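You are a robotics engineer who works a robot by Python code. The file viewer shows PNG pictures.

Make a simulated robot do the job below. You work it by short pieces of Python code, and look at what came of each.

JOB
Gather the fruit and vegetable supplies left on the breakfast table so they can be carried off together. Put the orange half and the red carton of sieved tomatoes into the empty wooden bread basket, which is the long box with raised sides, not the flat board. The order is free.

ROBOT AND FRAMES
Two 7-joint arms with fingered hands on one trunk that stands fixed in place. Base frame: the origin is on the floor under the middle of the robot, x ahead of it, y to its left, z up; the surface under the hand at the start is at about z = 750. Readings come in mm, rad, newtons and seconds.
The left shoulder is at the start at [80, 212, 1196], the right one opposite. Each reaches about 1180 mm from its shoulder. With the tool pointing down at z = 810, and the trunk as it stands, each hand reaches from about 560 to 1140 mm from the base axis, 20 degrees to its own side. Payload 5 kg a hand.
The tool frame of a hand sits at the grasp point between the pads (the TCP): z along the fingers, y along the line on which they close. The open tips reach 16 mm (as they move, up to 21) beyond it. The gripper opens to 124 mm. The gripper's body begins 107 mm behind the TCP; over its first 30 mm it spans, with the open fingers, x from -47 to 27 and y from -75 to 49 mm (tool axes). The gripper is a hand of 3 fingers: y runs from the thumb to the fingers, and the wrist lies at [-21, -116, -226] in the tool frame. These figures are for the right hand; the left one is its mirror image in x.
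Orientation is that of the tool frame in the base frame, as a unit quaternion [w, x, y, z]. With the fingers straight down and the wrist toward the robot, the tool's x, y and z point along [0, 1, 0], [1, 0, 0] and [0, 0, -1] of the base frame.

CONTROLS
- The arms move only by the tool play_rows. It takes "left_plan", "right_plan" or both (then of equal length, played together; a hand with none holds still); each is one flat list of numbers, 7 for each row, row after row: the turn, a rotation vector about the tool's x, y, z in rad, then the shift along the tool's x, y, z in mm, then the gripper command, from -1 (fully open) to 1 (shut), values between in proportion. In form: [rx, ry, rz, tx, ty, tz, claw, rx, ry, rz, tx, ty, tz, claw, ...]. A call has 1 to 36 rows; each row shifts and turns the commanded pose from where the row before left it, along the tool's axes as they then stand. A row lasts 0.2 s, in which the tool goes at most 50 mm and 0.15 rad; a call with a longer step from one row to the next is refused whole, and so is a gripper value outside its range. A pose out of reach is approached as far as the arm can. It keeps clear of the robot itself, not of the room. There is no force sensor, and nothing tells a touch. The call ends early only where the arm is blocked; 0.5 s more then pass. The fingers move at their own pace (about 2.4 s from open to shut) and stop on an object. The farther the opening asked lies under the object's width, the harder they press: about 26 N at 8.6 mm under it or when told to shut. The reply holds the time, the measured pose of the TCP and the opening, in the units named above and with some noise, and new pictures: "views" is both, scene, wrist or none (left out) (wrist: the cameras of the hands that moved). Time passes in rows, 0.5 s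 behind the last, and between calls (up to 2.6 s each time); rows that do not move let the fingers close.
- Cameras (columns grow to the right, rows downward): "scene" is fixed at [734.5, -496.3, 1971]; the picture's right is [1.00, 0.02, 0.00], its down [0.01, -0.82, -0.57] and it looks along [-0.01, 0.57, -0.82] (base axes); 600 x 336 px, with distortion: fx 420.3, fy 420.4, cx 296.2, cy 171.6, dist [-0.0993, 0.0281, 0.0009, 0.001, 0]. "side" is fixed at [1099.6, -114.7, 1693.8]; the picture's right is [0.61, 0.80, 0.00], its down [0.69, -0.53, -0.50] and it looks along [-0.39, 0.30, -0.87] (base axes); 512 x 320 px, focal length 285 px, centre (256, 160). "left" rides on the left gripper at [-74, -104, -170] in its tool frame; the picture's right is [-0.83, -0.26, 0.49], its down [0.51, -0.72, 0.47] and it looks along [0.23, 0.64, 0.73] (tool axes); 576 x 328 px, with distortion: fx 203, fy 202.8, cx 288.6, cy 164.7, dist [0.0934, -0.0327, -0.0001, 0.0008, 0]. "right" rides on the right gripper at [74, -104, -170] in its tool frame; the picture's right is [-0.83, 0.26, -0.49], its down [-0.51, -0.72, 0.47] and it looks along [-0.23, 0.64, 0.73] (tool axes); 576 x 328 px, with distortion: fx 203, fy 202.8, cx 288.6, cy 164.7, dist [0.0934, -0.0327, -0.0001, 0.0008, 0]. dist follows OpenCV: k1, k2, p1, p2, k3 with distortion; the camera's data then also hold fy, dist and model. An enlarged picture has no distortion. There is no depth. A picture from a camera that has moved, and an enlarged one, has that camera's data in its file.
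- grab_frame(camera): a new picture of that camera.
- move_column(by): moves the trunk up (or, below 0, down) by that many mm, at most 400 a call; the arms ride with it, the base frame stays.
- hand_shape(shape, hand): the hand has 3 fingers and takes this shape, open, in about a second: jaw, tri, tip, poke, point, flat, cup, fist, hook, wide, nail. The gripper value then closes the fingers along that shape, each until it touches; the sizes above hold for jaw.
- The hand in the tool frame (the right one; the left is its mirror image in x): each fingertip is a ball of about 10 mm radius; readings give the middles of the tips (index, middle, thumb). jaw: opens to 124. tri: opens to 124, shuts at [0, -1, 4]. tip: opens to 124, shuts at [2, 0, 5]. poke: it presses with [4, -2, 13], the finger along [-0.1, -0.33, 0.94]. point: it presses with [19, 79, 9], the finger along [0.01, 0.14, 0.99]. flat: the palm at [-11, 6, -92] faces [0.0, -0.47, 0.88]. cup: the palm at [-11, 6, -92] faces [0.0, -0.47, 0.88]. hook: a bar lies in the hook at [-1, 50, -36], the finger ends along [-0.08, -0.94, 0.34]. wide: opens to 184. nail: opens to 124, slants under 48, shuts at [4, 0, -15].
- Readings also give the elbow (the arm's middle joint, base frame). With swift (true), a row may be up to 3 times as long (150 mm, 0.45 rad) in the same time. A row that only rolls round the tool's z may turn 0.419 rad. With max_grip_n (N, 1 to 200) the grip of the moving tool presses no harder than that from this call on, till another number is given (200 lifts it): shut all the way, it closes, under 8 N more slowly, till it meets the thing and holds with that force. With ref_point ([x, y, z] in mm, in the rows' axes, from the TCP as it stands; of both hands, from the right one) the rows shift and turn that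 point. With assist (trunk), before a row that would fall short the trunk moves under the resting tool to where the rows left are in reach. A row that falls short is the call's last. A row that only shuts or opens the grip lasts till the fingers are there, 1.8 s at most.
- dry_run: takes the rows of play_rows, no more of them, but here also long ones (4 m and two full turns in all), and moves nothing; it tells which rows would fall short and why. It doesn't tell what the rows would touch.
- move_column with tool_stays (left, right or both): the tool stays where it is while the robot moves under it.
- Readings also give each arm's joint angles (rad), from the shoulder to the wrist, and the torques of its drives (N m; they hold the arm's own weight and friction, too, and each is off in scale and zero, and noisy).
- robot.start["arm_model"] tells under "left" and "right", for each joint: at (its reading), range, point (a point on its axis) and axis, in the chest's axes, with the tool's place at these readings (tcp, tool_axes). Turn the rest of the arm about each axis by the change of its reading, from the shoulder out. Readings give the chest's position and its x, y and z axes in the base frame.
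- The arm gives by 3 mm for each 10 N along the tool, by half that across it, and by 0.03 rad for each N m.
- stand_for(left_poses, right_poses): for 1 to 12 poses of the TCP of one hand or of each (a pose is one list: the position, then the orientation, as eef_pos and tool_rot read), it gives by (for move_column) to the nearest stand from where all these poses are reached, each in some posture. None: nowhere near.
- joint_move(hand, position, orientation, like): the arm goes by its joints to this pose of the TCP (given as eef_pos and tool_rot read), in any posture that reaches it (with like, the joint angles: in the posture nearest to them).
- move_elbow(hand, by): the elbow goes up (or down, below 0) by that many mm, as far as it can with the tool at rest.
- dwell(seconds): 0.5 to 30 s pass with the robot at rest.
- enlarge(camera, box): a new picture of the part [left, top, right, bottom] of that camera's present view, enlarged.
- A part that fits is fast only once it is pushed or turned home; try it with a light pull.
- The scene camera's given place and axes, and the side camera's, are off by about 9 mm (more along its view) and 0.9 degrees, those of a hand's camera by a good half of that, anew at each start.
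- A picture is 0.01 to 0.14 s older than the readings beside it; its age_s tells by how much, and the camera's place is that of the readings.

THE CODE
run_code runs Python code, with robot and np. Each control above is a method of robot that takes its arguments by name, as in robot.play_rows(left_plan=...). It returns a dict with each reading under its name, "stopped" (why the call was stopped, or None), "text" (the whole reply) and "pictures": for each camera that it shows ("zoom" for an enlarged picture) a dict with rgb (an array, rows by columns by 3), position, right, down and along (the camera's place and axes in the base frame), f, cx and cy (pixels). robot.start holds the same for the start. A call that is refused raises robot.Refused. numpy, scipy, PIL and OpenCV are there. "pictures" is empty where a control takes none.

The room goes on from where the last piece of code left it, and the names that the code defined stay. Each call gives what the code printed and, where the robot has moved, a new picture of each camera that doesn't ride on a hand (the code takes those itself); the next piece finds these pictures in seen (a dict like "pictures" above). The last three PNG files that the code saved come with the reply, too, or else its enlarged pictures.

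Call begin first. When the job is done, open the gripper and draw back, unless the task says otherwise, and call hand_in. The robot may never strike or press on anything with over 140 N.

Request:
begin()

```text
The code runs in /workdir/runs/start0.
t: 0.0
left_eef_pos: [546.0, 627.4, 1025.4]
left_tool_rot: [0.0, 0.708, 0.707, 0.0]
left_grip_width: 123.2
left_shape: jaw
left_fingertips: [[-8.8, 70.1, 4.1], [16.0, 70.2, 5.4], [-0.8, -72.2, 2.0]]
left_joint angles: [0.396, 1.059, 0.728, 1.986, 1.199, -1.611, 0.054]
left_joint torques: [16.34, 32.87, 15.97, 4.77, 0.22, 1.37, 0.03]
left_elbow: [80.0, 639.7, 981.2]
right_eef_pos: [856.4, -39.7, 997.4]
right_tool_rot: [0.0, 0.707, 0.707, -0.001]
right_grip_width: 123.6
right_shape: jaw
right_fingertips: [[8.6, 70.9, 2.7], [-15.5, 72.3, 4.8], [-0.2, -72.0, 1.7]]
right_joint angles: [1.443, 0.141, -0.476, 1.649, 0.251, -1.82, 0.499]
right_joint torques: [47.33, -4.36, 7.87, 9.94, -0.13, 1.71, -0.95]
right_elbow: [478.0, -264.1, 926.5]
trunk travel left (down, up): [-390.0, 173.0]
chest position: [61.6, -0.1, 1205.6]
chest axes: [[0.8633, -0.0002, -0.5047], [0.0002, 1.0, 0.0], [0.5047, -0.0001, 0.8633]]
at 0 s; pictures: scene, side
```

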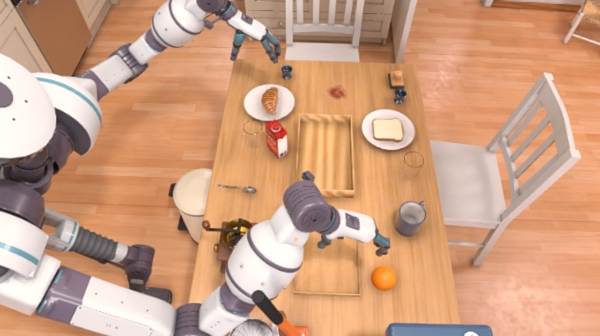

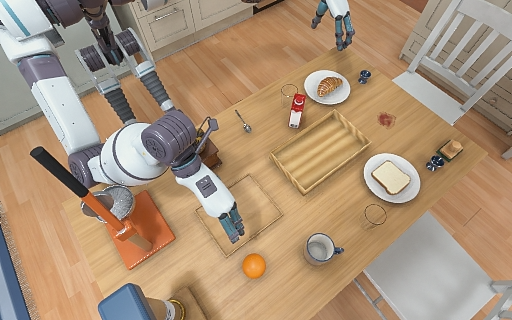

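```python
from PIL import Image
print(robot.start.keys())
for k,v in robot.start['pictures'].items():
    print(k,{a:b for a,b in v.items() if a!='rgb'})
print(robot.start['arm_model'])
def save(p,name,scale=1):
    im=Image.fromarray(p['rgb'])
    if scale!=1: im=im.resize((int(im.width*scale),int(im.height*scale)),Image.LANCZOS)
    im.save(name)
r=robot.enlarge(camera='scene',box=[220,60,440,210]); save(r['pictures']['zoom'],'a.png'); print(r['pictures']['zoom']['rgb'].shape)
r=robot.enlarge(camera='scene',box=[220,190,460,336]); save(r['pictures']['zoom'],'b.png')
r=robot.enlarge(camera='side',box=[190,60,410,290]); save(r['pictures']['zoom'],'c.png')
```

```text
dict_keys(['stopped', 'text', 't', 'left_eef_pos', 'left_tool_rot', 'left_grip_width', 'left_shape', 'left_fingertips', 'left_joint angles', 'left_joint torques', 'left_elbow', 'right_eef_pos', 'right_tool_rot', 'right_grip_width', 'right_shape', 'right_fingertips', 'right_joint angles', 'right_joint torques', 'right_elbow', 'trunk travel left (down, up)', 'chest position', 'chest axes', 'pictures', 'arm_model'])
scene {'position': array([ 734.5, -496.3, 1971. ]), 'right': array([0.9998, 0.0183, 0.    ]), 'down': array([ 0.015 , -0.8185, -0.5743]), 'along': array([-0.0105,  0.5742, -0.8186]), 'f': 420.3, 'cx': 296.2, 'cy': 171.6, 'fy': 420.4, 'dist': array([-0.0993,  0.0281,  0.0009,  0.001 ,  0.    ]), 'model': 'radial', 'age_s': 0.116}
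right {'position': array([ 753.2,   35. , 1167.5]), 'right': array([ 0.2619, -0.8306,  0.4915]), 'down': array([-0.7214, -0.5067, -0.4721]), 'along': array([ 0.6411, -0.2309, -0.7318]), 'f': 203.0, 'cx': 288.6, 'cy': 164.7, 'fy': 202.8, 'dist': array([ 0.0934, -0.0327, -0.0001,  0.0008,  0.    ]), 'model': 'radial', 'age_s': 0.023}
left {'position': array([ 442.8,  554.8, 1196.2]), 'right': array([-0.2634, -0.8297, -0.492 ]), 'down': array([-0.7217,  0.5079, -0.4702]), 'along': array([ 0.64  ,  0.2313, -0.7327]), 'f': 203.0, 'cx': 288.6, 'cy': 164.7, 'fy': 202.8, 'dist': array([ 0.0934, -0.0327, -0.0001,  0.0008,  0.    ]), 'model': 'radial', 'age_s': 0.034}
side {'position': array([1099.6, -114.7, 1693.8]), 'right': array([0.6064, 0.7952, 0.    ]), 'down': array([ 0.6905, -0.5266, -0.4959]), 'along': array([-0.3943,  0.3007, -0.8684]), 'f': 285.2, 'cx': 256.0, 'cy': 160.0, 'age_s': 0.083}
{'left': {'at': [0.39619, 1.05976, 0.7285, 1.98636, 1.19904, -1.61024, 0.05428], 'range': [[-1.15192, 2.96706], [-0.40143, 2.56563], [-2.56563, 2.56563], [0.03491, 2.51327], [-2.86234, 2.86234], [-2.00713, 2.00713], [-3.00197, 3.00197]], 'point': [[20.0, 127.9, 0.0], [20.0, 211.7, 0.0], [47.1, 336.9, -64.8], [126.9, 640.7, -186.3], [189.1, 666.4, -56.9], [293.8, 650.1, 224.1], [344.5, 650.1, 202.8]], 'axis': [[0.0, -1.0, 0.0], [0.9226, 0.0, 0.3859], [-0.1887, -0.8723, 0.4512], [0.8654, -0.3649, -0.3435], [-0.3486, 0.0543, -0.9357], [-0.0211, -0.9985, -0.0501], [-0.9226, 0.0001, 0.3859]], 'slides': [False, False, False, False, False, False, False], 'tcp': [507.6, 628.8, 87.8], 'tool_axes': [[0.0002, 1.0, 0.0001], [0.8634, -0.0002, 0.5046], [0.5046, 0.0, -0.8634]]}, 'right': {'at': [1.44269, 0.14085, -0.47613, 1.64916, 0.25185, -1.82125, 0.49916], 'range': [[-1.15192, 2.96706], [-0.40143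, 2.56563], [-2.56563, 2.56563], [0.03491, 2.51327], [-2.86234, 2.86234], [-2.00713, 2.00713], [-3.00197, 3.00197]], 'point': [[20.0, -128.0, 0.0], [20.0, -211.7, 0.0], [160.9, -231.9, -18.2], [496.1, -262.6, -29.2], [545.9, -200.8, 93.2], [575.9, -61.6, 357.6], [626.6, -61.7, 336.4]], 'axis': [[0.0, -1.0, 0.0], [-0.1277, 0.0, -0.9918], [0.982, -0.1403, -0.1265], [-0.0651, -0.88, 0.4706], [0.0999, 0.4635, 0.8805], [0.1844, -0.8782, 0.4413], [0.9225, -0.0003, -0.386]], 'slides': [False, False, False, False, False, False, False], 'tcp': [789.7, -40.3, 221.3], 'tool_axes': [[0.0004, 1.0, 0.0002], [0.8634, -0.0004, 0.5045], [0.5045, 0.0, -0.8634]]}}
(332, 600, 3)
at 0 s; pictures: a.png, b.png, c.png
```

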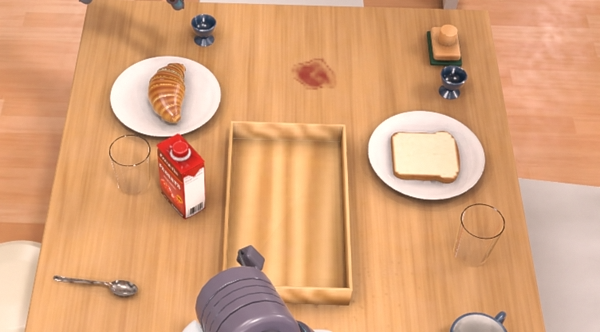

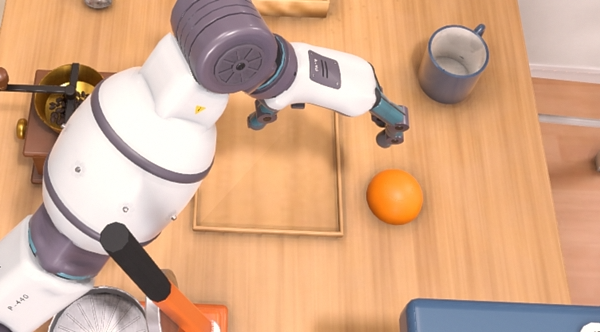

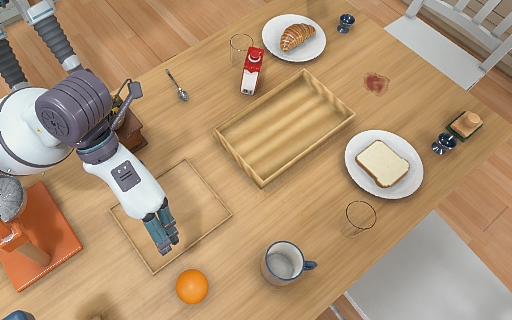

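```python
r=robot.grab_frame(camera='right'); R0=r['pictures']['right']; save(R0,'a.png',2)
r=robot.grab_frame(camera='left'); L0=r['pictures']['left']; save(L0,'b.png',2)
r=robot.enlarge(camera='side',box=[215,235,300,295]); save(r['pictures']['zoom'],'c.png',1.5)
print({a:b for a,b in r['pictures']['zoom'].items() if a!='rgb'})
```

```text
{'position': array([1099.6, -114.7, 1693.8]), 'right': array([0.6064, 0.7952, 0.    ]), 'down': array([ 0.6905, -0.5266, -0.4959]), 'along': array([-0.3943,  0.3007, -0.8684]), 'f': 1521.1, 'cx': 248.0, 'cy': -400.0, 'age_s': 0.083}
at 0 s; pictures: a.png, b.png, c.png
```

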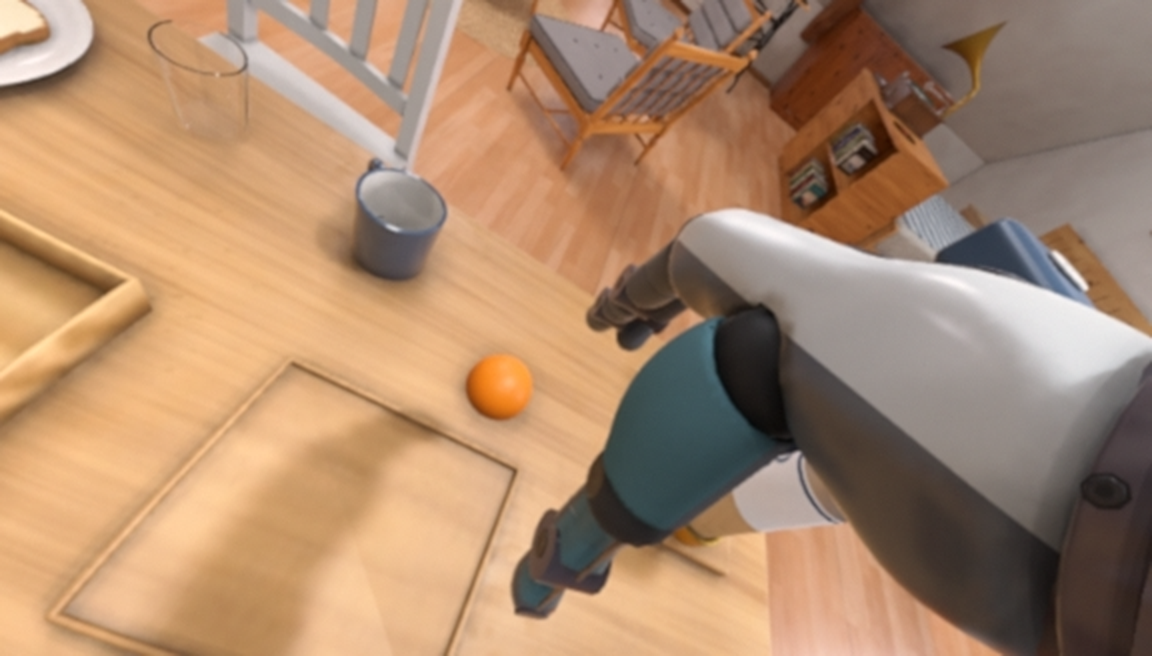

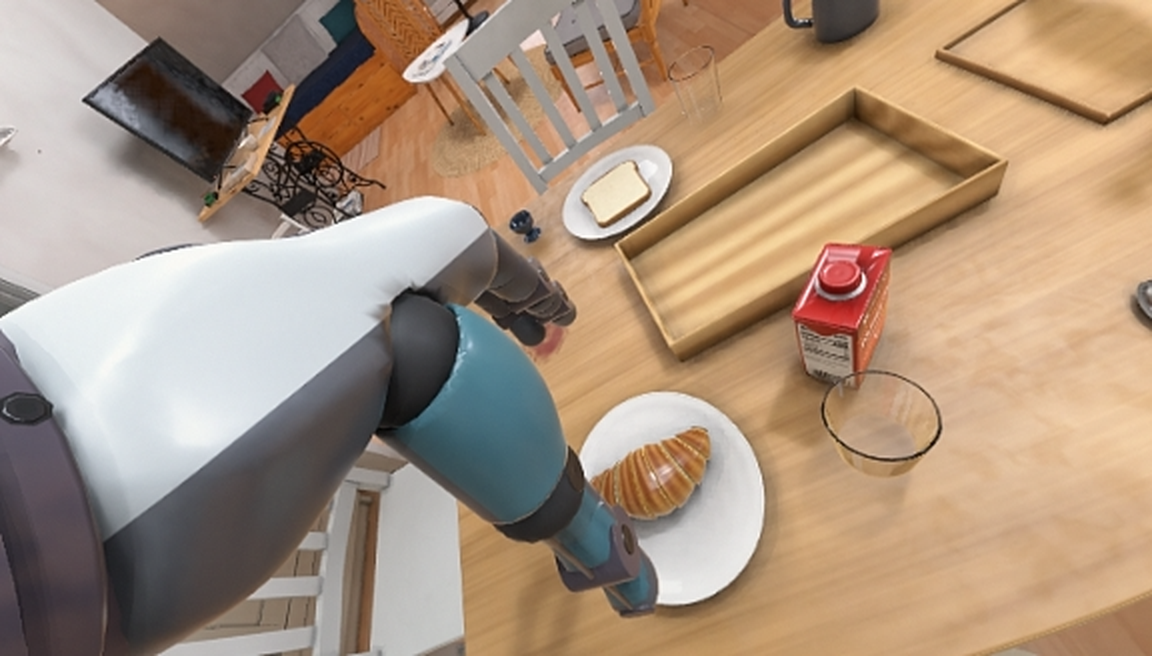

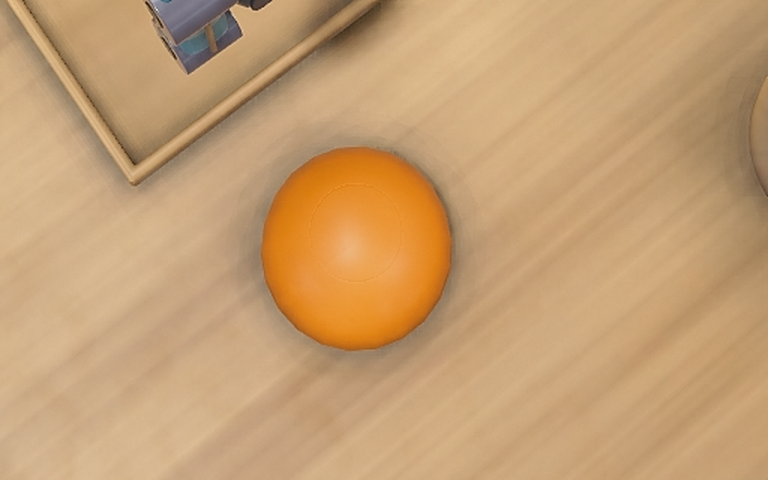

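```python
import cv2
from scipy.spatial.transform import Rotation as Rot
def ray(p,u,v):
    if 'dist' in p and p['dist'] is not None:
        K=np.array([[p['f'],0,p['cx']],[0,p.get('fy',p['f']),p['cy']],[0,0,1.]])
        x,y=cv2.undistortPointsIter(np.array([[[u,v]]],float),K,np.array(p['dist'],float),None,None,(3,100,1e-10))[0,0]
    else:
        x=(u-p['cx'])/p['f']; y=(v-p['cy'])/p.get('fy',p['f'])
    d=x*np.array(p['right'])+y*np.array(p['down'])+np.array(p['along'])
    return np.array(p['position'],float),d/np.linalg.norm(d)
def onz(p,u,v,z):
    o,d=ray(p,u,v); return o+d*(z-o[2])/d[2]
def tri(*obs):
    A=np.zeros((3,3));b=np.zeros(3);rs=[ray(*o) for o in obs]
    for o,d in rs:
        M=np.eye(3)-np.outer(d,d);A+=M;b+=M@o
    X=np.linalg.solve(A,b)
    return X.round(1),[round(float(np.linalg.norm(np.cross(X-o,d))),1) for o,d in rs]
def proj(p,X):
    X=np.atleast_2d(np.array(X,float))-p['position']
    c=np.stack([X@p['right'],X@p['down'],X@p['along']],1)
    K=np.array([[p['f'],0,p['cx']],[0,p.get('fy',p['f']),p['cy']],[0,0,1.]])
    d=np.array(p['dist'],float) if 'dist' in p else np.zeros(5)
    return cv2.projectPoints(c,np.zeros(3),np.zeros(3),K,d)[0][:,0]
S0=robot.start['pictures']['scene'];D0=robot.start['pictures']['side']
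print('orange',tri((S0,384,278),(D0,254,265.5),(R0,250,193)))
for nm,p,u,v in [('s',S0,384,278),('d',D0,254,265.5),('r',R0,250,193)]: print(nm,onz(p,u,v,765))
print('board corner',tri((R0,258,234.5),(D0,226.5,257.5),(S0,360,295)))
print('board corner2',tri((R0,146,181),(D0,284,214),(L0,467.5,28)))
print('basket',tri((S0,354,190),(D0,304,190),(R0,67,139),(L0,427.5,44.5)))
r=robot.enlarge(camera='side',box=[0,140,220,320]); save(r['pictures']['zoom'],'a.png',2)
r=robot.enlarge(camera='side',box=[260,70,340,140]); Zd=r['pictures']['zoom']; save(Zd,'b.png',2)
r=robot.enlarge(camera='scene',box=[230,105,320,165]); Zs=r['pictures']['zoom']; save(Zs,'c.png',2)
```

```text
orange (array([979.9, -30.6, 763.8]), [10.7, 8.1, 3.5])
s [989.51197726 -35.34538121 765.        ]
d [973.21684225 -26.10994665 765.        ]
r [975.2962186  -30.11478874 765.        ]
board corner (array([906.5, -83.4, 761.2]), [3.1, 6.2, 8.8])
board corner2 (array([902.5, 150. , 758.3]), [6.2, 6.4, 1.8])
basket (array([896.5, 251.7, 798. ]), [15.7, 10.4, 2.2, 7.6])
at 0 s; pictures: a.png, b.png, c.png
```

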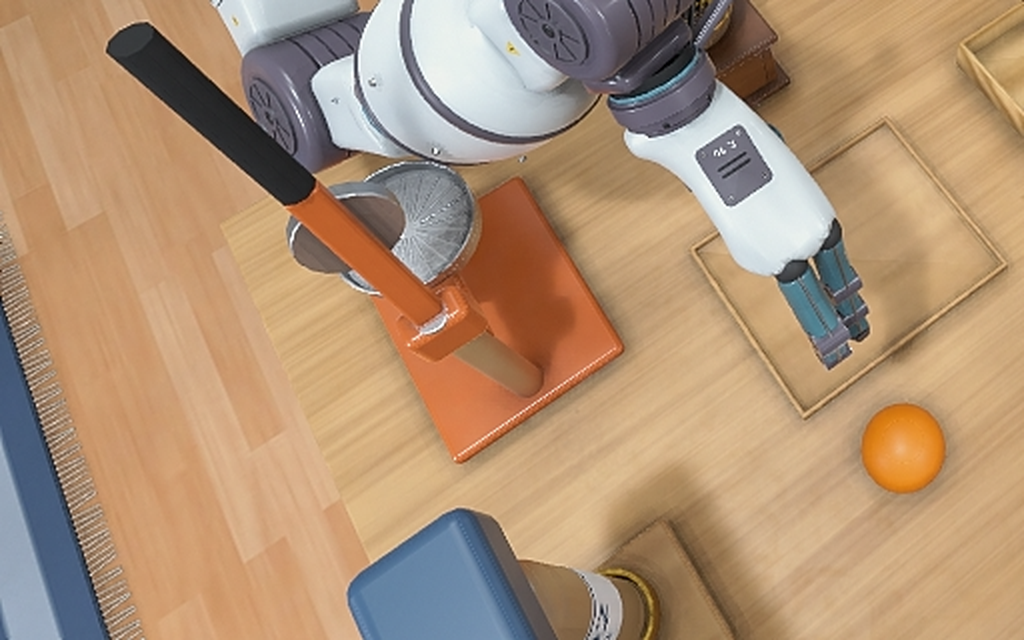

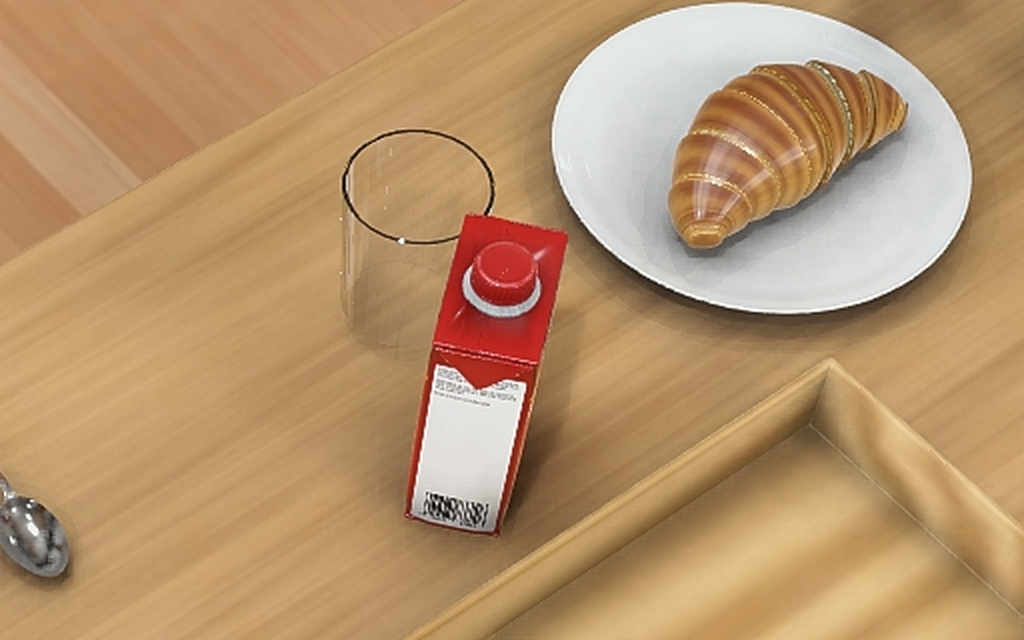

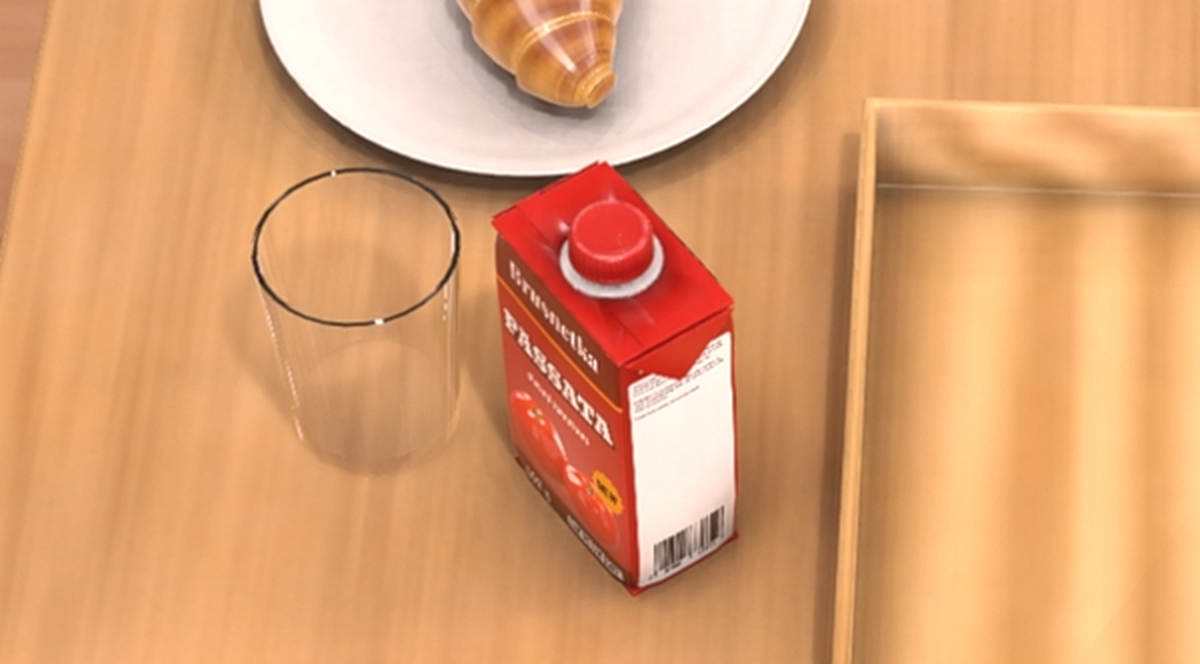

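```python
h=lambda p,u,v,s=2:(p,(u+.5)/s-.5,(v+.5)/s-.5)
pts={'A':[h(Zs,493,220),h(Zd,467,213),h(L0,857,329)],
'B':[h(Zs,603,161),h(Zd,568,233),h(L0,793,317)],
'C':[h(Zs,733,300),h(Zd,540,366),h(L0,826,243)],
'D':[h(Zs,622,367),h(Zd,432,347),h(L0,892,249)],
'Db':[h(Zs,634,596),h(Zd,404,516)],
'Cb':[h(Zs,738,538),h(Zd,499,536)],
'cap':[h(Zs,611,230),h(Zd,504,265),h(L0,841,272)],
'glass':[h(Zs,356,246),h(Zd,418,186),h(L0,882,415)],
'bask_nl':[h(Zs,868,100),h(Zd,832,360),h(L0,677,347)],
}
for k,v in pts.items(): print(k,tri(*v), tri(v[0],v[-1]), tri(v[1],v[-1]) if len(v)>2 else '')
for nm,(u,v) in {'nl':(677,347),'fl':(615,243),'fr':(855,88),'nr':(1008,161)}.items():
    print(nm,onz(*h(L0,u,v),800).round(0))
print(onz(*h(L0,680,360),750))
for (u,v) in [(299,114),(352,115),(354,190),(296,190)]: print(onz(S0,u,v,800).round(0))
for (u,v) in [(335,110),(372,143),(304,190),(270,153)]: print(onz(D0,u,v,800).round(0))
```

```text
A (array([594.5, 460.5, 879.8]), [15.8, 5.7, 11.5]) (array([598. , 461.5, 873.8]), [13.2, 13.2]) (array([585.1, 460.5, 878.3]), [2.9, 2.9])
B (array([627.6, 486.9, 877.9]), [16.0, 6.2, 11.6]) (array([631.9, 488.2, 870.8]), [13.1, 13.1]) (array([617.9, 486.9, 876.8]), [3.3, 3.3])
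C (array([672.3, 430.5, 877.9]), [14.0, 5.8, 10.2]) (array([676.6, 430.8, 872.2]), [11.5, 11.5]) (array([663.5, 430.8, 876.7]), [2.9, 2.9])
D (array([638.6, 403.6, 877.6]), [14.6, 5.8, 10.3]) (array([642.3, 404. , 872.5]), [12.0, 12.0]) (array([629.6, 403.9, 876.2]), [2.3, 2.3])
Db (array([654.1, 378.8, 804.2]), [3.1, 3.1]) (array([654.1, 378.8, 804.2]), [3.1, 3.1]) 
Cb (array([686. , 403.5, 803.6]), [3.5, 3.5]) (array([686. , 403.5, 803.6]), [3.5, 3.5]) 
cap (array([633.3, 444.5, 893.1]), [15.4, 6.1, 10.9]) (array([637.4, 445.4, 887.4]), [12.6, 12.6]) (array([623.9, 444.6, 891.7]), [2.6, 2.6])
glass (array([546.6, 479. , 845.4]), [16.5, 4.3, 12.8]) (array([548.8, 480.3, 840.6]), [14.5, 14.5]) (array([537. , 478.8, 842.5]), [3.7, 3.7])
bask_nl (array([707.7, 584.2, 799.9]), [19.1, 7.6, 15.5]) (array([714.4, 587.4, 788.2]), [16.1, 16.1]) (array([696.6, 583.2, 798.5]), [6.6, 6.6])
nl [691. 578. 800.]
fl [893. 582. 800.]
fr [886. 255. 800.]
nr [695. 253. 800.]
[703.78956103 585.41643087 750.        ]
[725. 591. 800.]
[925. 590. 800.]
[912. 254. 800.]
[720. 251. 800.]
[702. 587. 800.]
[898. 584. 800.]
[886. 253. 800.]
[701. 253. 800.]
at 0 s; pictures: none, as the robot has not moved
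```

```python
r=robot.enlarge(camera='scene',box=[170,200,370,336]); Zs2=r['pictures']['zoom']; save(Zs2,'a.png',2)
r=robot.enlarge(camera='side',box=[10,90,250,290]); Zd2=r['pictures']['zoom']; save(Zd2,'b.png',2)
import inspect
print([m for m in dir(robot) if not m.startswith('_')])
```

```text
['Refused', 'start']
at 0 s; pictures: a.png, b.png
```

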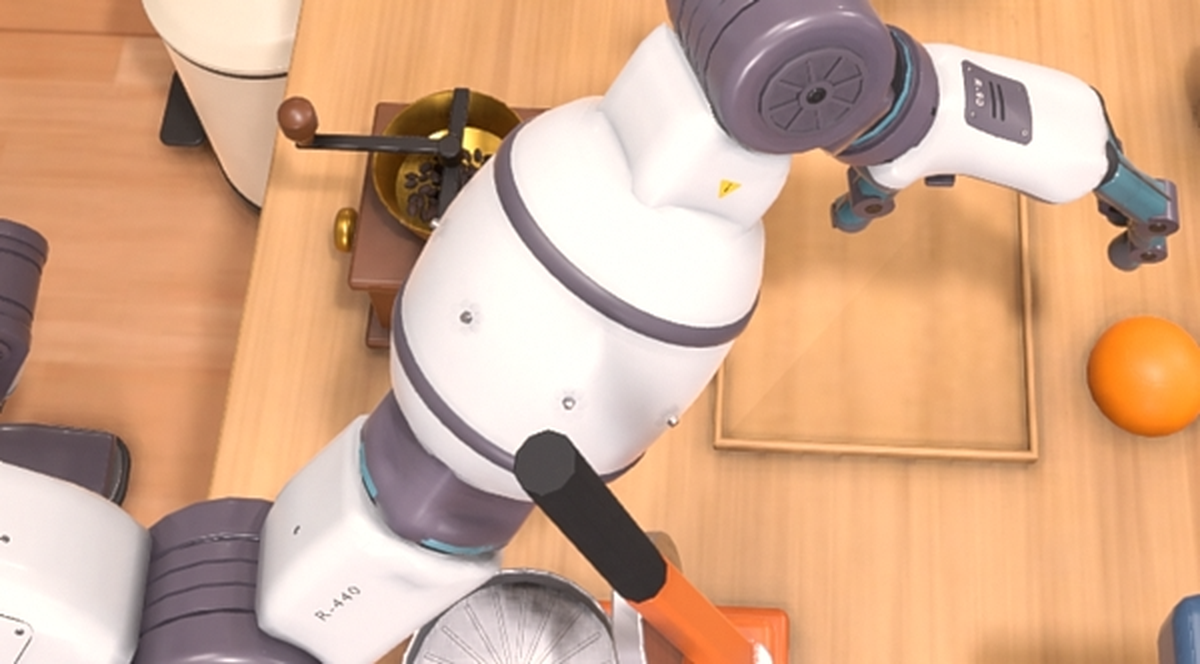

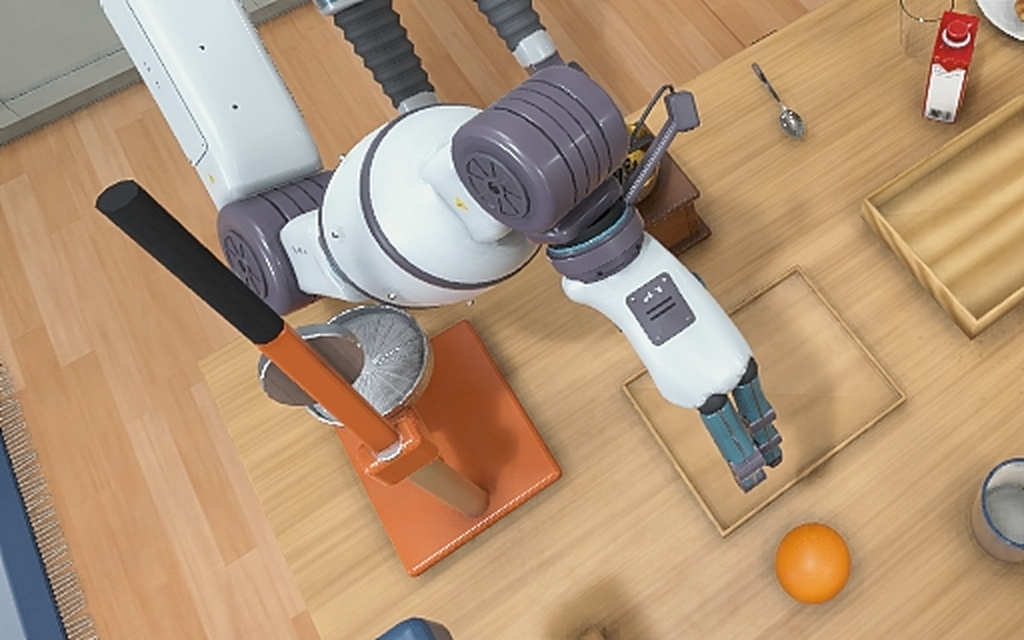

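```python
print('handle top',tri(h(Zs2,547,461),h(Zd2,119,196)))
print('handle mid',tri(h(Zs2,640,590),h(Zd2,268,335)))
print('funnel',tri(h(Zs2,513,664),h(Zd2,368,365)))
print('base corner',tri(h(Zs2,785,612),h(Zd2,560,472)))
print('wrist cap',tri(h(Zs2,816,95),h(Zd2,494,189)))
print('board',tri(h(Zs2,1035,458),h(Zd2,725,532)),tri(h(Zs2,716,445),h(Zd2,624,383)))
print('grinder', onz(*h(Zs2,450,148),900), onz(*h(Zs2,297,118),930))
print('blue', onz(*h(Zd2,420,622),1000), onz(S0,388,325,1000), tri((S0,390,325),(D0,131,285)))
AM=robot.start['arm_model']
def fk(hand,q,st):
    m=AM[hand]; Rm=np.eye(3); t=np.zeros(3); P=[]
    for i in range(7):
        p=np.array(m['point'][i]);a=np.array(m['axis'][i]);a=a/np.linalg.norm(a)
        P.append(Rm@p+t)
        Ri=Rot.from_rotvec(a*(q[i]-m['at'][i])).as_matrix()
        t=t+Rm@(p-Ri@p); Rm=Rm@Ri
    P.append(Rm@np.array(m['tcp'])+t)
    C=np.array(st['chest axes']).T; c=np.array(st['chest position'])
    return np.array([C@p+c for p in P])
print(fk('right',robot.start['right_joint angles'],robot.start).round())
print(fk('left',robot.start['left_joint angles'],robot.start).round())
```

```text
handle top (array([ 664.2, -261.9, 1270.5]), [2.4, 2.4])
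handle mid (array([ 691. , -266.2, 1128.9]), [4.5, 4.5])
funnel (array([ 623.3, -254.4,  930.2]), [1.3, 1.3])
base corner (array([ 757.3, -181.6,  778.5]), [6.0, 6.0])
wrist cap (array([ 761.8,  -96.9, 1241.1]), [2.7, 2.7])
board (array([906.7, -85.6, 776.6]), [9.1, 9.1]) (array([715.2, -82.7, 775.9]), [6.6, 6.6])
grinder [558.02332429  46.0149434  900.        ] [471.52469708  48.66040956 930.        ]
blue [ 869.82769021 -291.89416313 1000.        ] [ 938.66286214 -237.68880478 1000.        ] (array([ 914.1, -265.7, 1119.4]), [5.1, 5.1])
[[  79. -128. 1196.]
 [  79. -212. 1196.]
 [ 191. -232. 1109.]
 [ 475. -263.  930.]
 [ 580. -201. 1011.]
 [ 739.  -62. 1224.]
 [ 772.  -62. 1180.]
 [ 855.  -41.  998.]]
[[  79.  128. 1196.]
 [  79.  212. 1196.]
 [  70.  337. 1126.]
 [  77.  640.  980.]
 [ 196.  666. 1061.]
 [ 429.  650. 1250.]
 [ 462.  650. 1206.]
 [ 544.  629. 1024.]]
at 0 s; pictures: none, as the robot has not moved
```

```python
ST=dict(robot.start)
def upd(r):
    global ST
    ST.update({k:v for k,v in r.items() if k!='pictures'}); return r
def pose(hand):
    q=ST[hand+'_tool_rot']; return np.array(ST[hand+'_eef_pos'],float),Rot.from_quat([q[1],q[2],q[3],q[0]]).as_matrix()
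RD=np.array([[0,1,0],[1,0,0],[0,0,-1.]])
def Ry(yaw,tilt=0):
    return Rot.from_euler('z',yaw,degrees=True).as_matrix()@Rot.from_euler('y',-tilt,degrees=True).as_matrix()@RD
GR={'left':-1,'right':-1}
def rows_to(p0,R0_,p1,R1,g,step=30,rstep=0.1,ease=True):
    rv=Rot.from_matrix(R0_.T@R1).as_rotvec(); d=np.array(p1,float)-p0
    n=max(1,int(np.ceil(max(np.linalg.norm(d)/step,np.linalg.norm(rv)/rstep))))
    w=np.ones(n)
    if ease and n>=2: w=np.r_[0.5,np.ones(n-1),0.5]
    w=w/w.sum(); rows=[];Rc=R0_.copy()
    for k in w:
        rows.append(list(rv*k)+list(Rc.T@(d*k))+[g]); Rc=Rc@Rot.from_rotvec(rv*k).as_matrix()
    return rows
def status(hand):
    p,R=pose(hand)
    print(hand,'t',ST['t'],'pos',p.round(1),'yaw',round(np.degrees(np.arctan2(R[1,1],R[0,1])),1),'z',R[:,2].round(3),'w',ST[hand+'_grip_width'],'elbow',ST[hand+'_elbow'],'stopped',ST['stopped'])
def go(hand,p1,R1=None,g=None,step=30,rstep=0.1,dry=False,views=None,**kw):
    p0,Rc=pose(hand)
    if R1 is None: R1=Rc
    if g is None: g=GR[hand]
    rows=rows_to(p0,Rc,p1,R1,g,step,rstep)
    if dry:
        r=robot.dry_run(**{hand+'_plan':[float(x) for rr in rows for x in rr]}); print(r['text']); return r
    GR[hand]=g
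    for i in range(0,len(rows),36):
        a={hand+'_plan':[float(x) for rr in rows[i:i+36] for x in rr]}
        if views: a['views']=views
        r=upd(robot.play_rows(**a,**kw))
        if r['stopped']: print(r['text']); break
    status(hand); return r
def grab(c):
    return robot.grab_frame(camera=c)['pictures'][c]
go('left',[624,445,1010],Ry(38.5),dry=True)
r=go('left',[624,445,1010],Ry(38.5))
print(r['text'])
L1=grab('left'); save(L1,'a.png',2)
```

```text
every row is in reach
left fingertips at the last pose, as now bent (base frame): [[685.0, 484.0, 1006.0], [669.0, 503.0, 1005.0], [567.0, 402.0, 1008.0]]
left t 2.3 pos [ 622.5  446.8 1010.1] yaw 38.7 z [ 0.001  0.002 -1.   ] w 123.8 elbow [210.2, 649.8, 1052.9] stopped None
t: 2.3
left_eef_pos: [622.5, 446.8, 1010.1]
left_tool_rot: [0.0, 0.433, 0.901, 0.001]
left_grip_width: 123.8
left_shape: jaw
left_fingertips: [[-8.8, 70.1, 4.1], [16.0, 70.2, 5.4], [-0.8, -72.2, 2.0]]
left_joint angles: [1.086, 1.189, -0.291, 2.217, 0.808, -1.847, 1.22]
left_joint torques: [25.98, 22.0, 16.55, 3.94, -1.03, 0.78, 0.13]
left_elbow: [210.2, 649.8, 1052.9]
right_eef_pos: [854.5, -40.8, 999.3]
right_tool_rot: [0.0, 0.708, 0.707, -0.001]
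right_grip_width: 123.8
right_shape: jaw
right_fingertips: [[8.6, 70.9, 2.7], [-15.5, 72.3, 4.8], [-0.2, -72.0, 1.7]]
right_joint angles: [1.44, 0.141, -0.476, 1.649, 0.251, -1.82, 0.499]
right_joint torques: [47.72, -4.24, 8.79, 10.53, 0.03, 1.84, -0.98]
right_elbow: [473.7, -261.9, 932.2]
left joints allow a turn about the tool's z of: [4.189, -0.349]
trunk travel left (down, up): [-390.0, 173.0]
chest position: [61.8, -1.3, 1206.7]
chest axes: [[0.864, 0.0, -0.5034], [0.0002, 1.0, 0.0003], [0.5034, -0.0003, 0.864]]
at 2 s; pictures: scene, side, a.png
```

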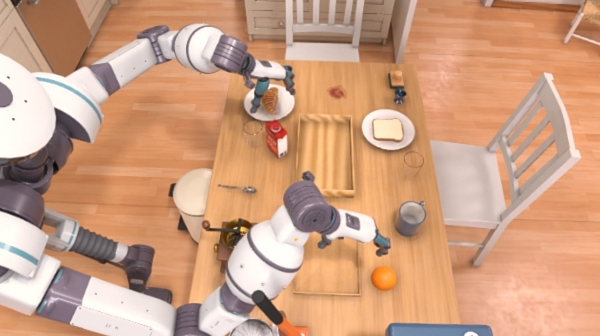

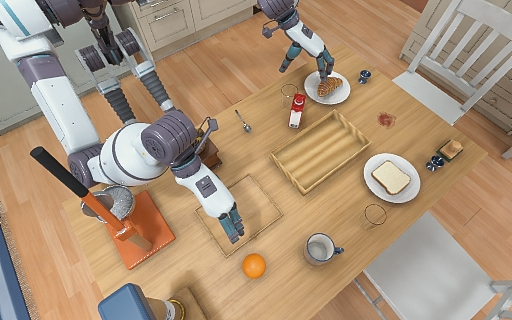

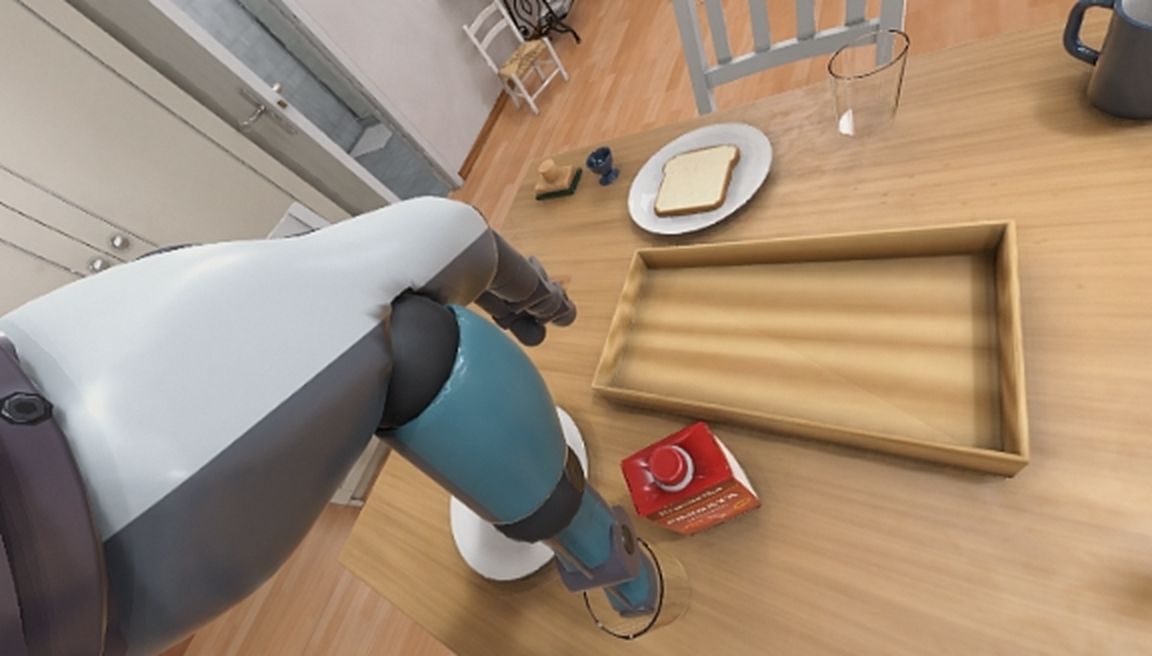

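```python
P={'A':[(857,329),(637,512)],'B':[(793,317),(621,462)],'C':[(826,243),(702,421)],'D':[(892,249),(733,477)],'cap':[(841,272),(667,464)],
'nl':[(677,347),(593,386)],'fl':[(615,243),(637,248)],'fr':[(855,88),(1015,220)],'nr':[(1008,161),(1029,461)],'nlb':[(680,360),(603,400)],'floor_fr':[(855,118),(996,252)]}
for k,(a,b) in P.items(): print(k,tri(h(L0,*a),h(L1,*b)))
r=go('left',[624,445,945],Ry(38.5),g=-0.6)
L2=grab('left'); save(L2,'a.png',2)
r=robot.enlarge(camera='left',box=[250,130,430,280]); Z=r['pictures']['zoom']; save(Z,'b.png',2)
```

```text
A (array([588.9, 458. , 871.9]), [3.3, 3.3])
B (array([621.4, 483.4, 868.8]), [1.6, 1.6])
C (array([667.1, 426.6, 870.1]), [1.1, 1.1])
D (array([633.2, 399.1, 868.8]), [1.0, 1.0])
cap (array([627.7, 440.4, 883.8]), [1.1, 1.1])
nl (array([700.4, 580.4, 792.5]), [4.6, 4.6])
fl (array([901.2, 583.2, 793.9]), [0.9, 0.9])
fr (array([902.3, 245.4, 787.5]), [1.9, 1.9])
nr (array([702.8, 245.9, 790.2]), [1.8, 1.8])
nlb (array([698.5, 585. , 759.9]), [0.5, 0.5])
floor_fr (array([896.4, 250. , 751.3]), [2.9, 2.9])
left t 3.6 pos [624.2 444.4 944.9] yaw 38.7 z [-0.001  0.003 -1.   ] w 96.1 elbow [191.1, 651.1, 1034.3] stopped None
at 4 s; pictures: scene, side, a.png, b.png
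```

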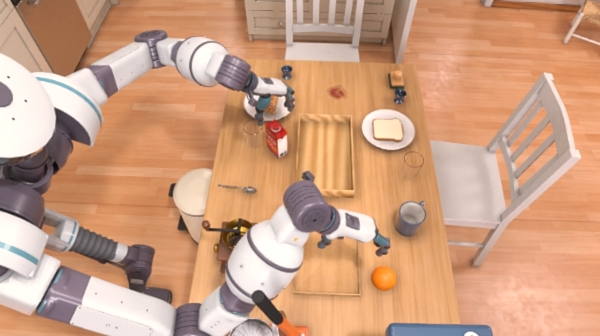

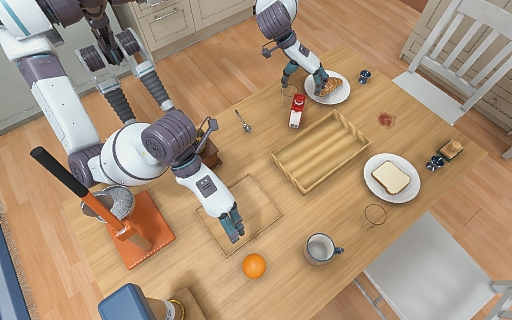

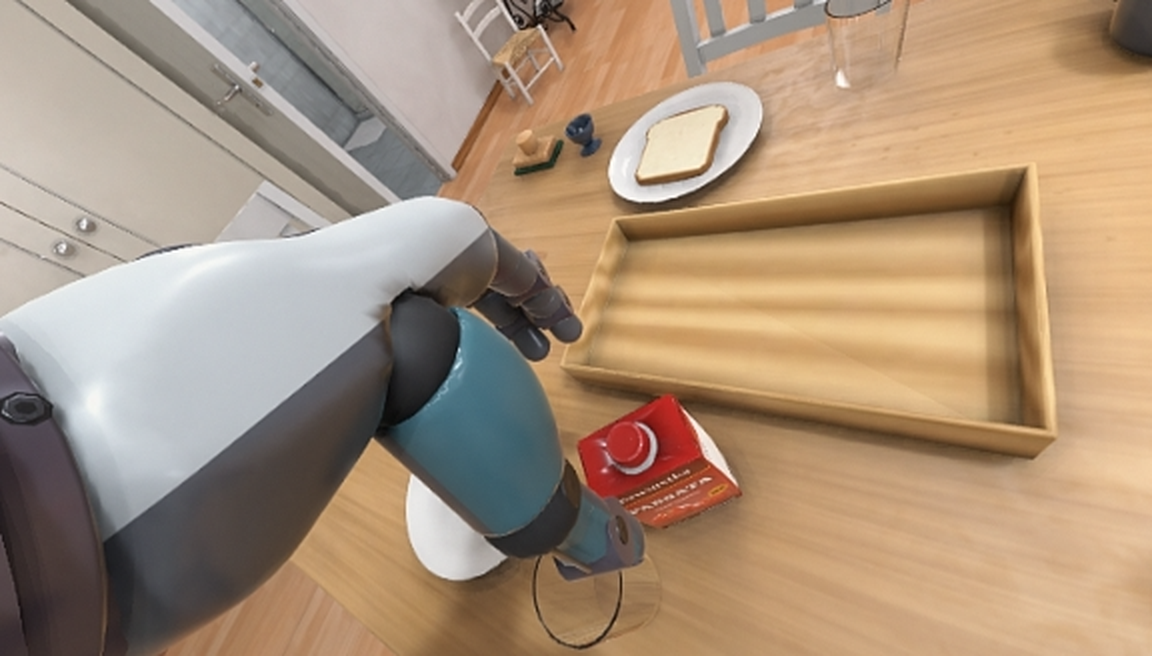

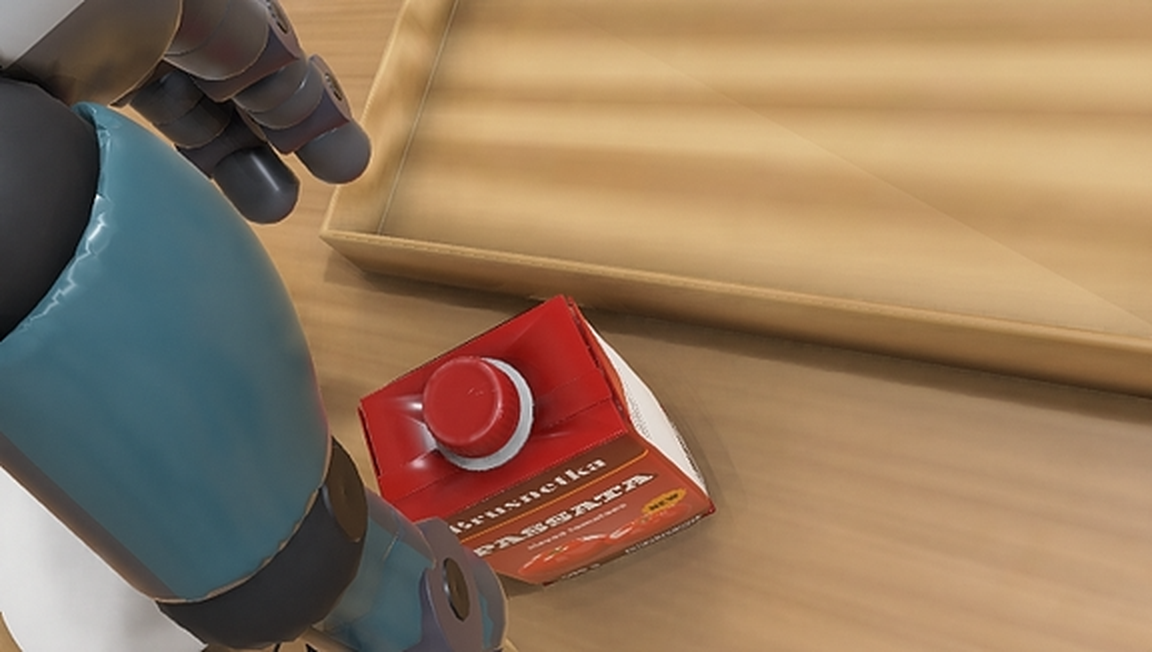

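```python
P2={'B':(360,402),'C':(565,295),'D':(630,432),'cap':(463,402)}
for k,c in P2.items(): print(k,tri(h(L0,*P[k][0]),h(L1,*P[k][1]),h(Z,*c)), onz(*h(Z,*c),870 if k!='cap' else 884).round(1))
print('Db',tri(h(L1,760,504),h(Z,715,511)),onz(*h(Z,715,511),750))
r=upd(robot.dwell(seconds=0.5))
p,R=pose('left'); tips=np.array(ST['left_fingertips'])@R.T+p
print(ST['left_fingertips'],proj(Z,tips)*2+.5)
```

```text
B (array([621.9, 483.5, 868.6]), [2.0, 1.2, 0.9]) [622.6 482.7 870. ]
C (array([667.6, 426.4, 869.3]), [1.1, 1.3, 0.5]) [667.6 425.6 870. ]
D (array([633.2, 399.1, 868.8]), [1.1, 1.0, 0.1]) [633.1 398.8 870. ]
cap (array([627.7, 440.5, 884.2]), [1.3, 0.9, 0.4]) [628. 441. 884.]
Db (array([641.5, 414.5, 685.3]), [0.5, 0.5]) [633.39905063 400.71545232 750.        ]
[[-8.3, 58.3, 4.4], [14.4, 58.9, 4.6], [0.7, -61.1, 2.7]] [[318.21774131 151.75148763]
 [251.22889117 191.71301619]
 [421.50208581 628.26242103]]
at 4 s; pictures: scene, side
```

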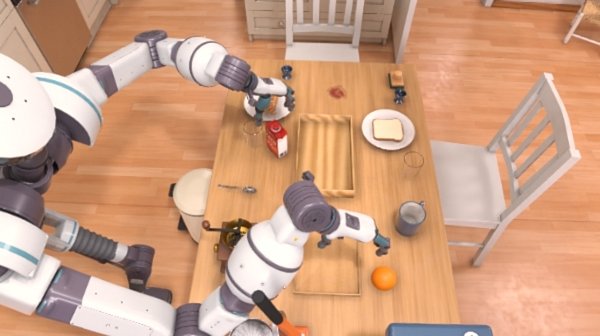

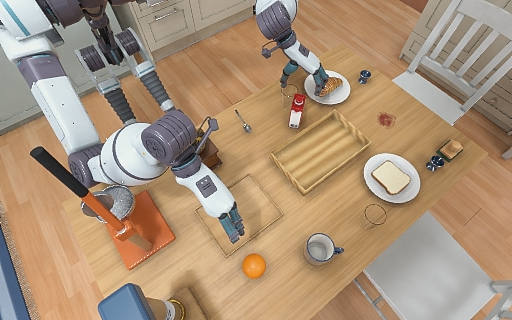

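```python
go('left',[627,442,915],Ry(38.5),g=-0.5,step=20)
go('left',[627,442,838],Ry(38.5),g=-0.5,step=15)
L3=grab('left'); save(L3,'a.png',2)
r=robot.enlarge(camera='side',box=[250,50,350,140]); save(r['pictures']['zoom'],'b.png',2)
r=robot.enlarge(camera='scene',box=[220,85,330,165]); save(r['pictures']['zoom'],'c.png',2)
```

```text
left t 5.2 pos [627.9 441.6 915.4] yaw 38.0 z [-0.001 -0.006 -1.   ] w 91.9 elbow [182.8, 650.1, 1032.2] stopped None
left t 6.9 pos [625.7 442.9 837.3] yaw 38.8 z [ 0.003  0.001 -1.   ] w 91.9 elbow [166.3, 645.0, 1007.6] stopped None
at 7 s; pictures: scene, side, a.png, b.png, c.png
```

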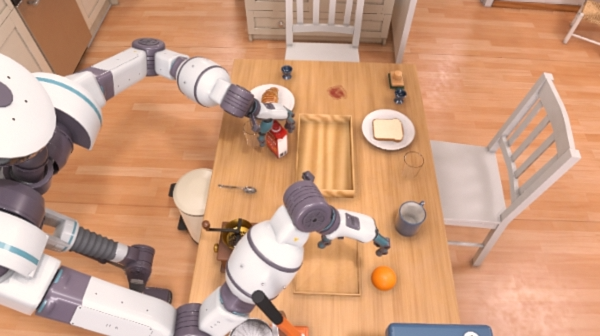

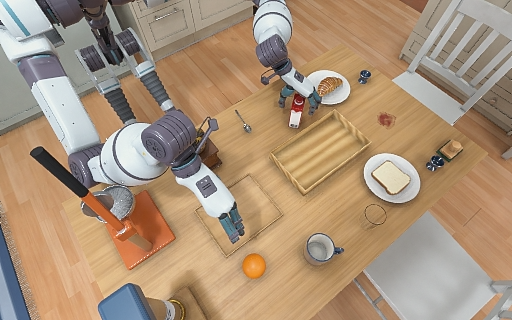

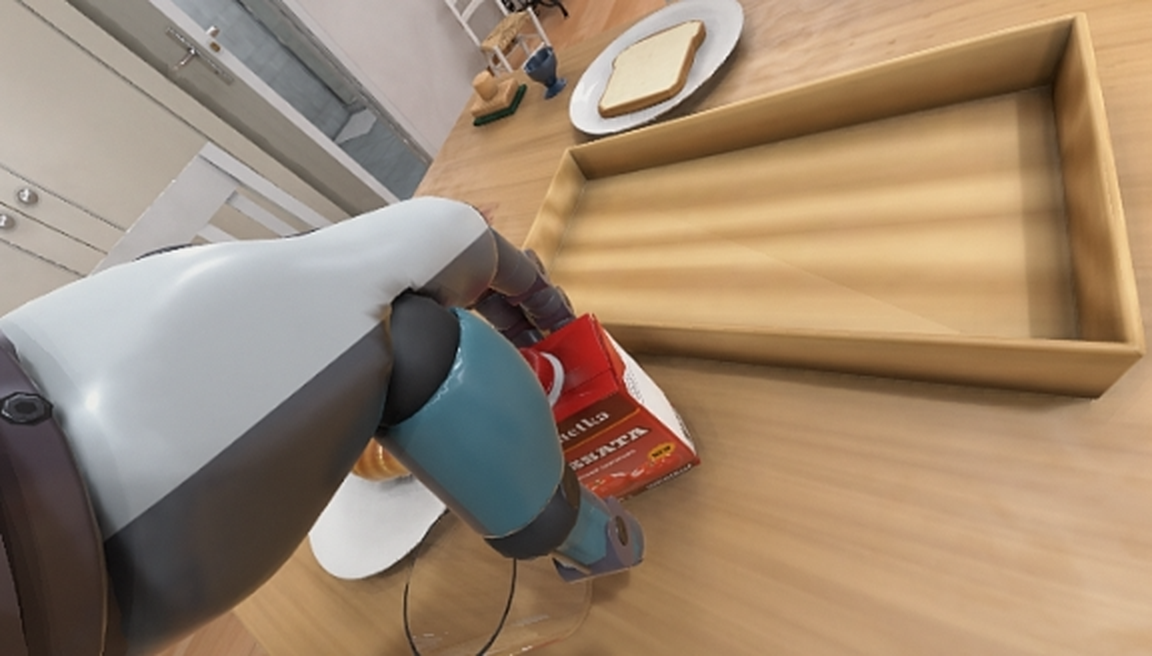

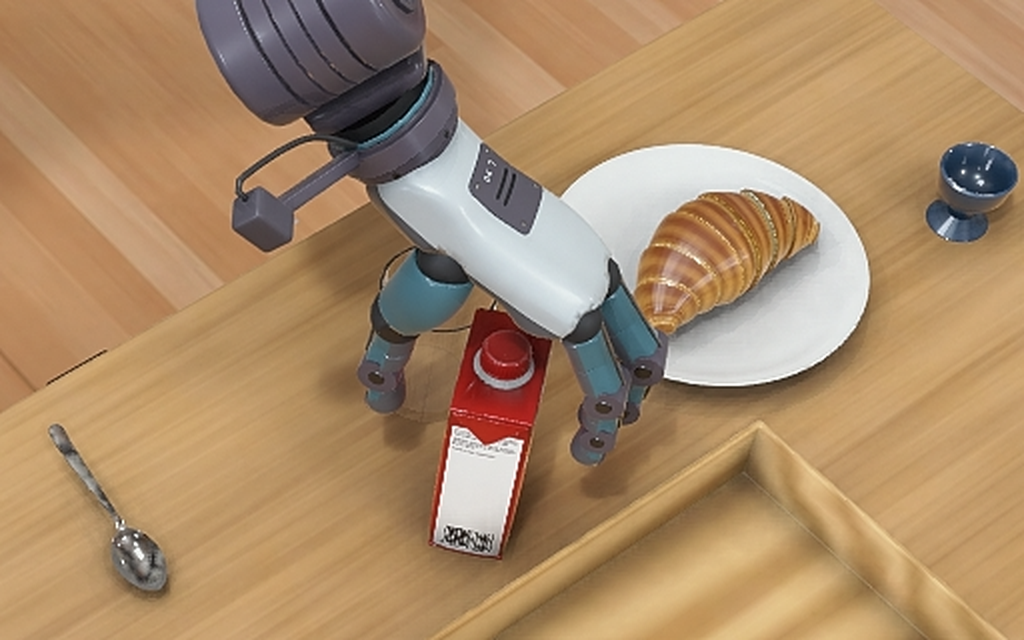

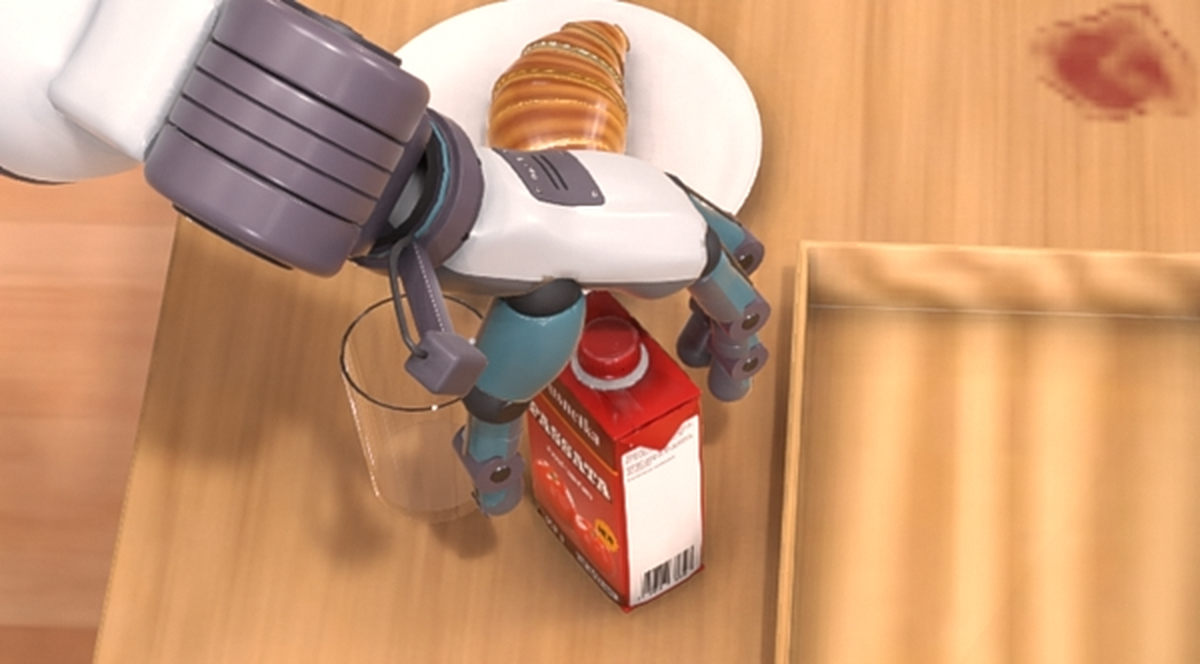

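```python
def grip(hand,g,n=1,**kw):
    GR[hand]=g
    r=upd(robot.play_rows(**{hand+'_plan':[0,0,0,0,0,0,g]*n},**kw)); status(hand); print(ST[hand+'_fingertips']); return r
go('left',[627.5,442,837],Ry(38.5),g=-0.5)
grip('left',0.1)
grip('left',1,n=3,max_grip_n=18)
print(ST['left_joint torques'])
r=robot.enlarge(camera='side',box=[250,50,350,140]); save(r['pictures']['zoom'],'b.png',2)
L4=grab('left'); save(L4,'a.png',2)
```

```text
left t 7.6 pos [627.9 441.8 837.1] yaw 38.2 z [-0.004  0.002 -1.   ] w 91.9 elbow [168.4, 646.7, 1004.8] stopped None
left t 9.1 pos [627.9 442.  837.4] yaw 38.2 z [-0.001  0.003 -1.   ] w 56.7 elbow [168.4, 646.7, 1004.8] stopped None
[[-7.4, 37.0, 5.5], [14.7, 37.6, 4.7], [0.1, -38.3, 3.6]]
left t 10.7 pos [627.7 441.8 836.9] yaw 38.2 z [-0.001  0.003 -1.   ] w 42.7 elbow [168.4, 646.7, 1004.8] stopped None
[[-8.4, 30.2, 5.0], [16.9, 31.2, 5.2], [0.1, -31.3, 3.4]]
[24.66, 23.47, 17.71, 8.18, -0.76, 0.51, 0.24]
at 11 s; pictures: scene, side, b.png, a.png
```

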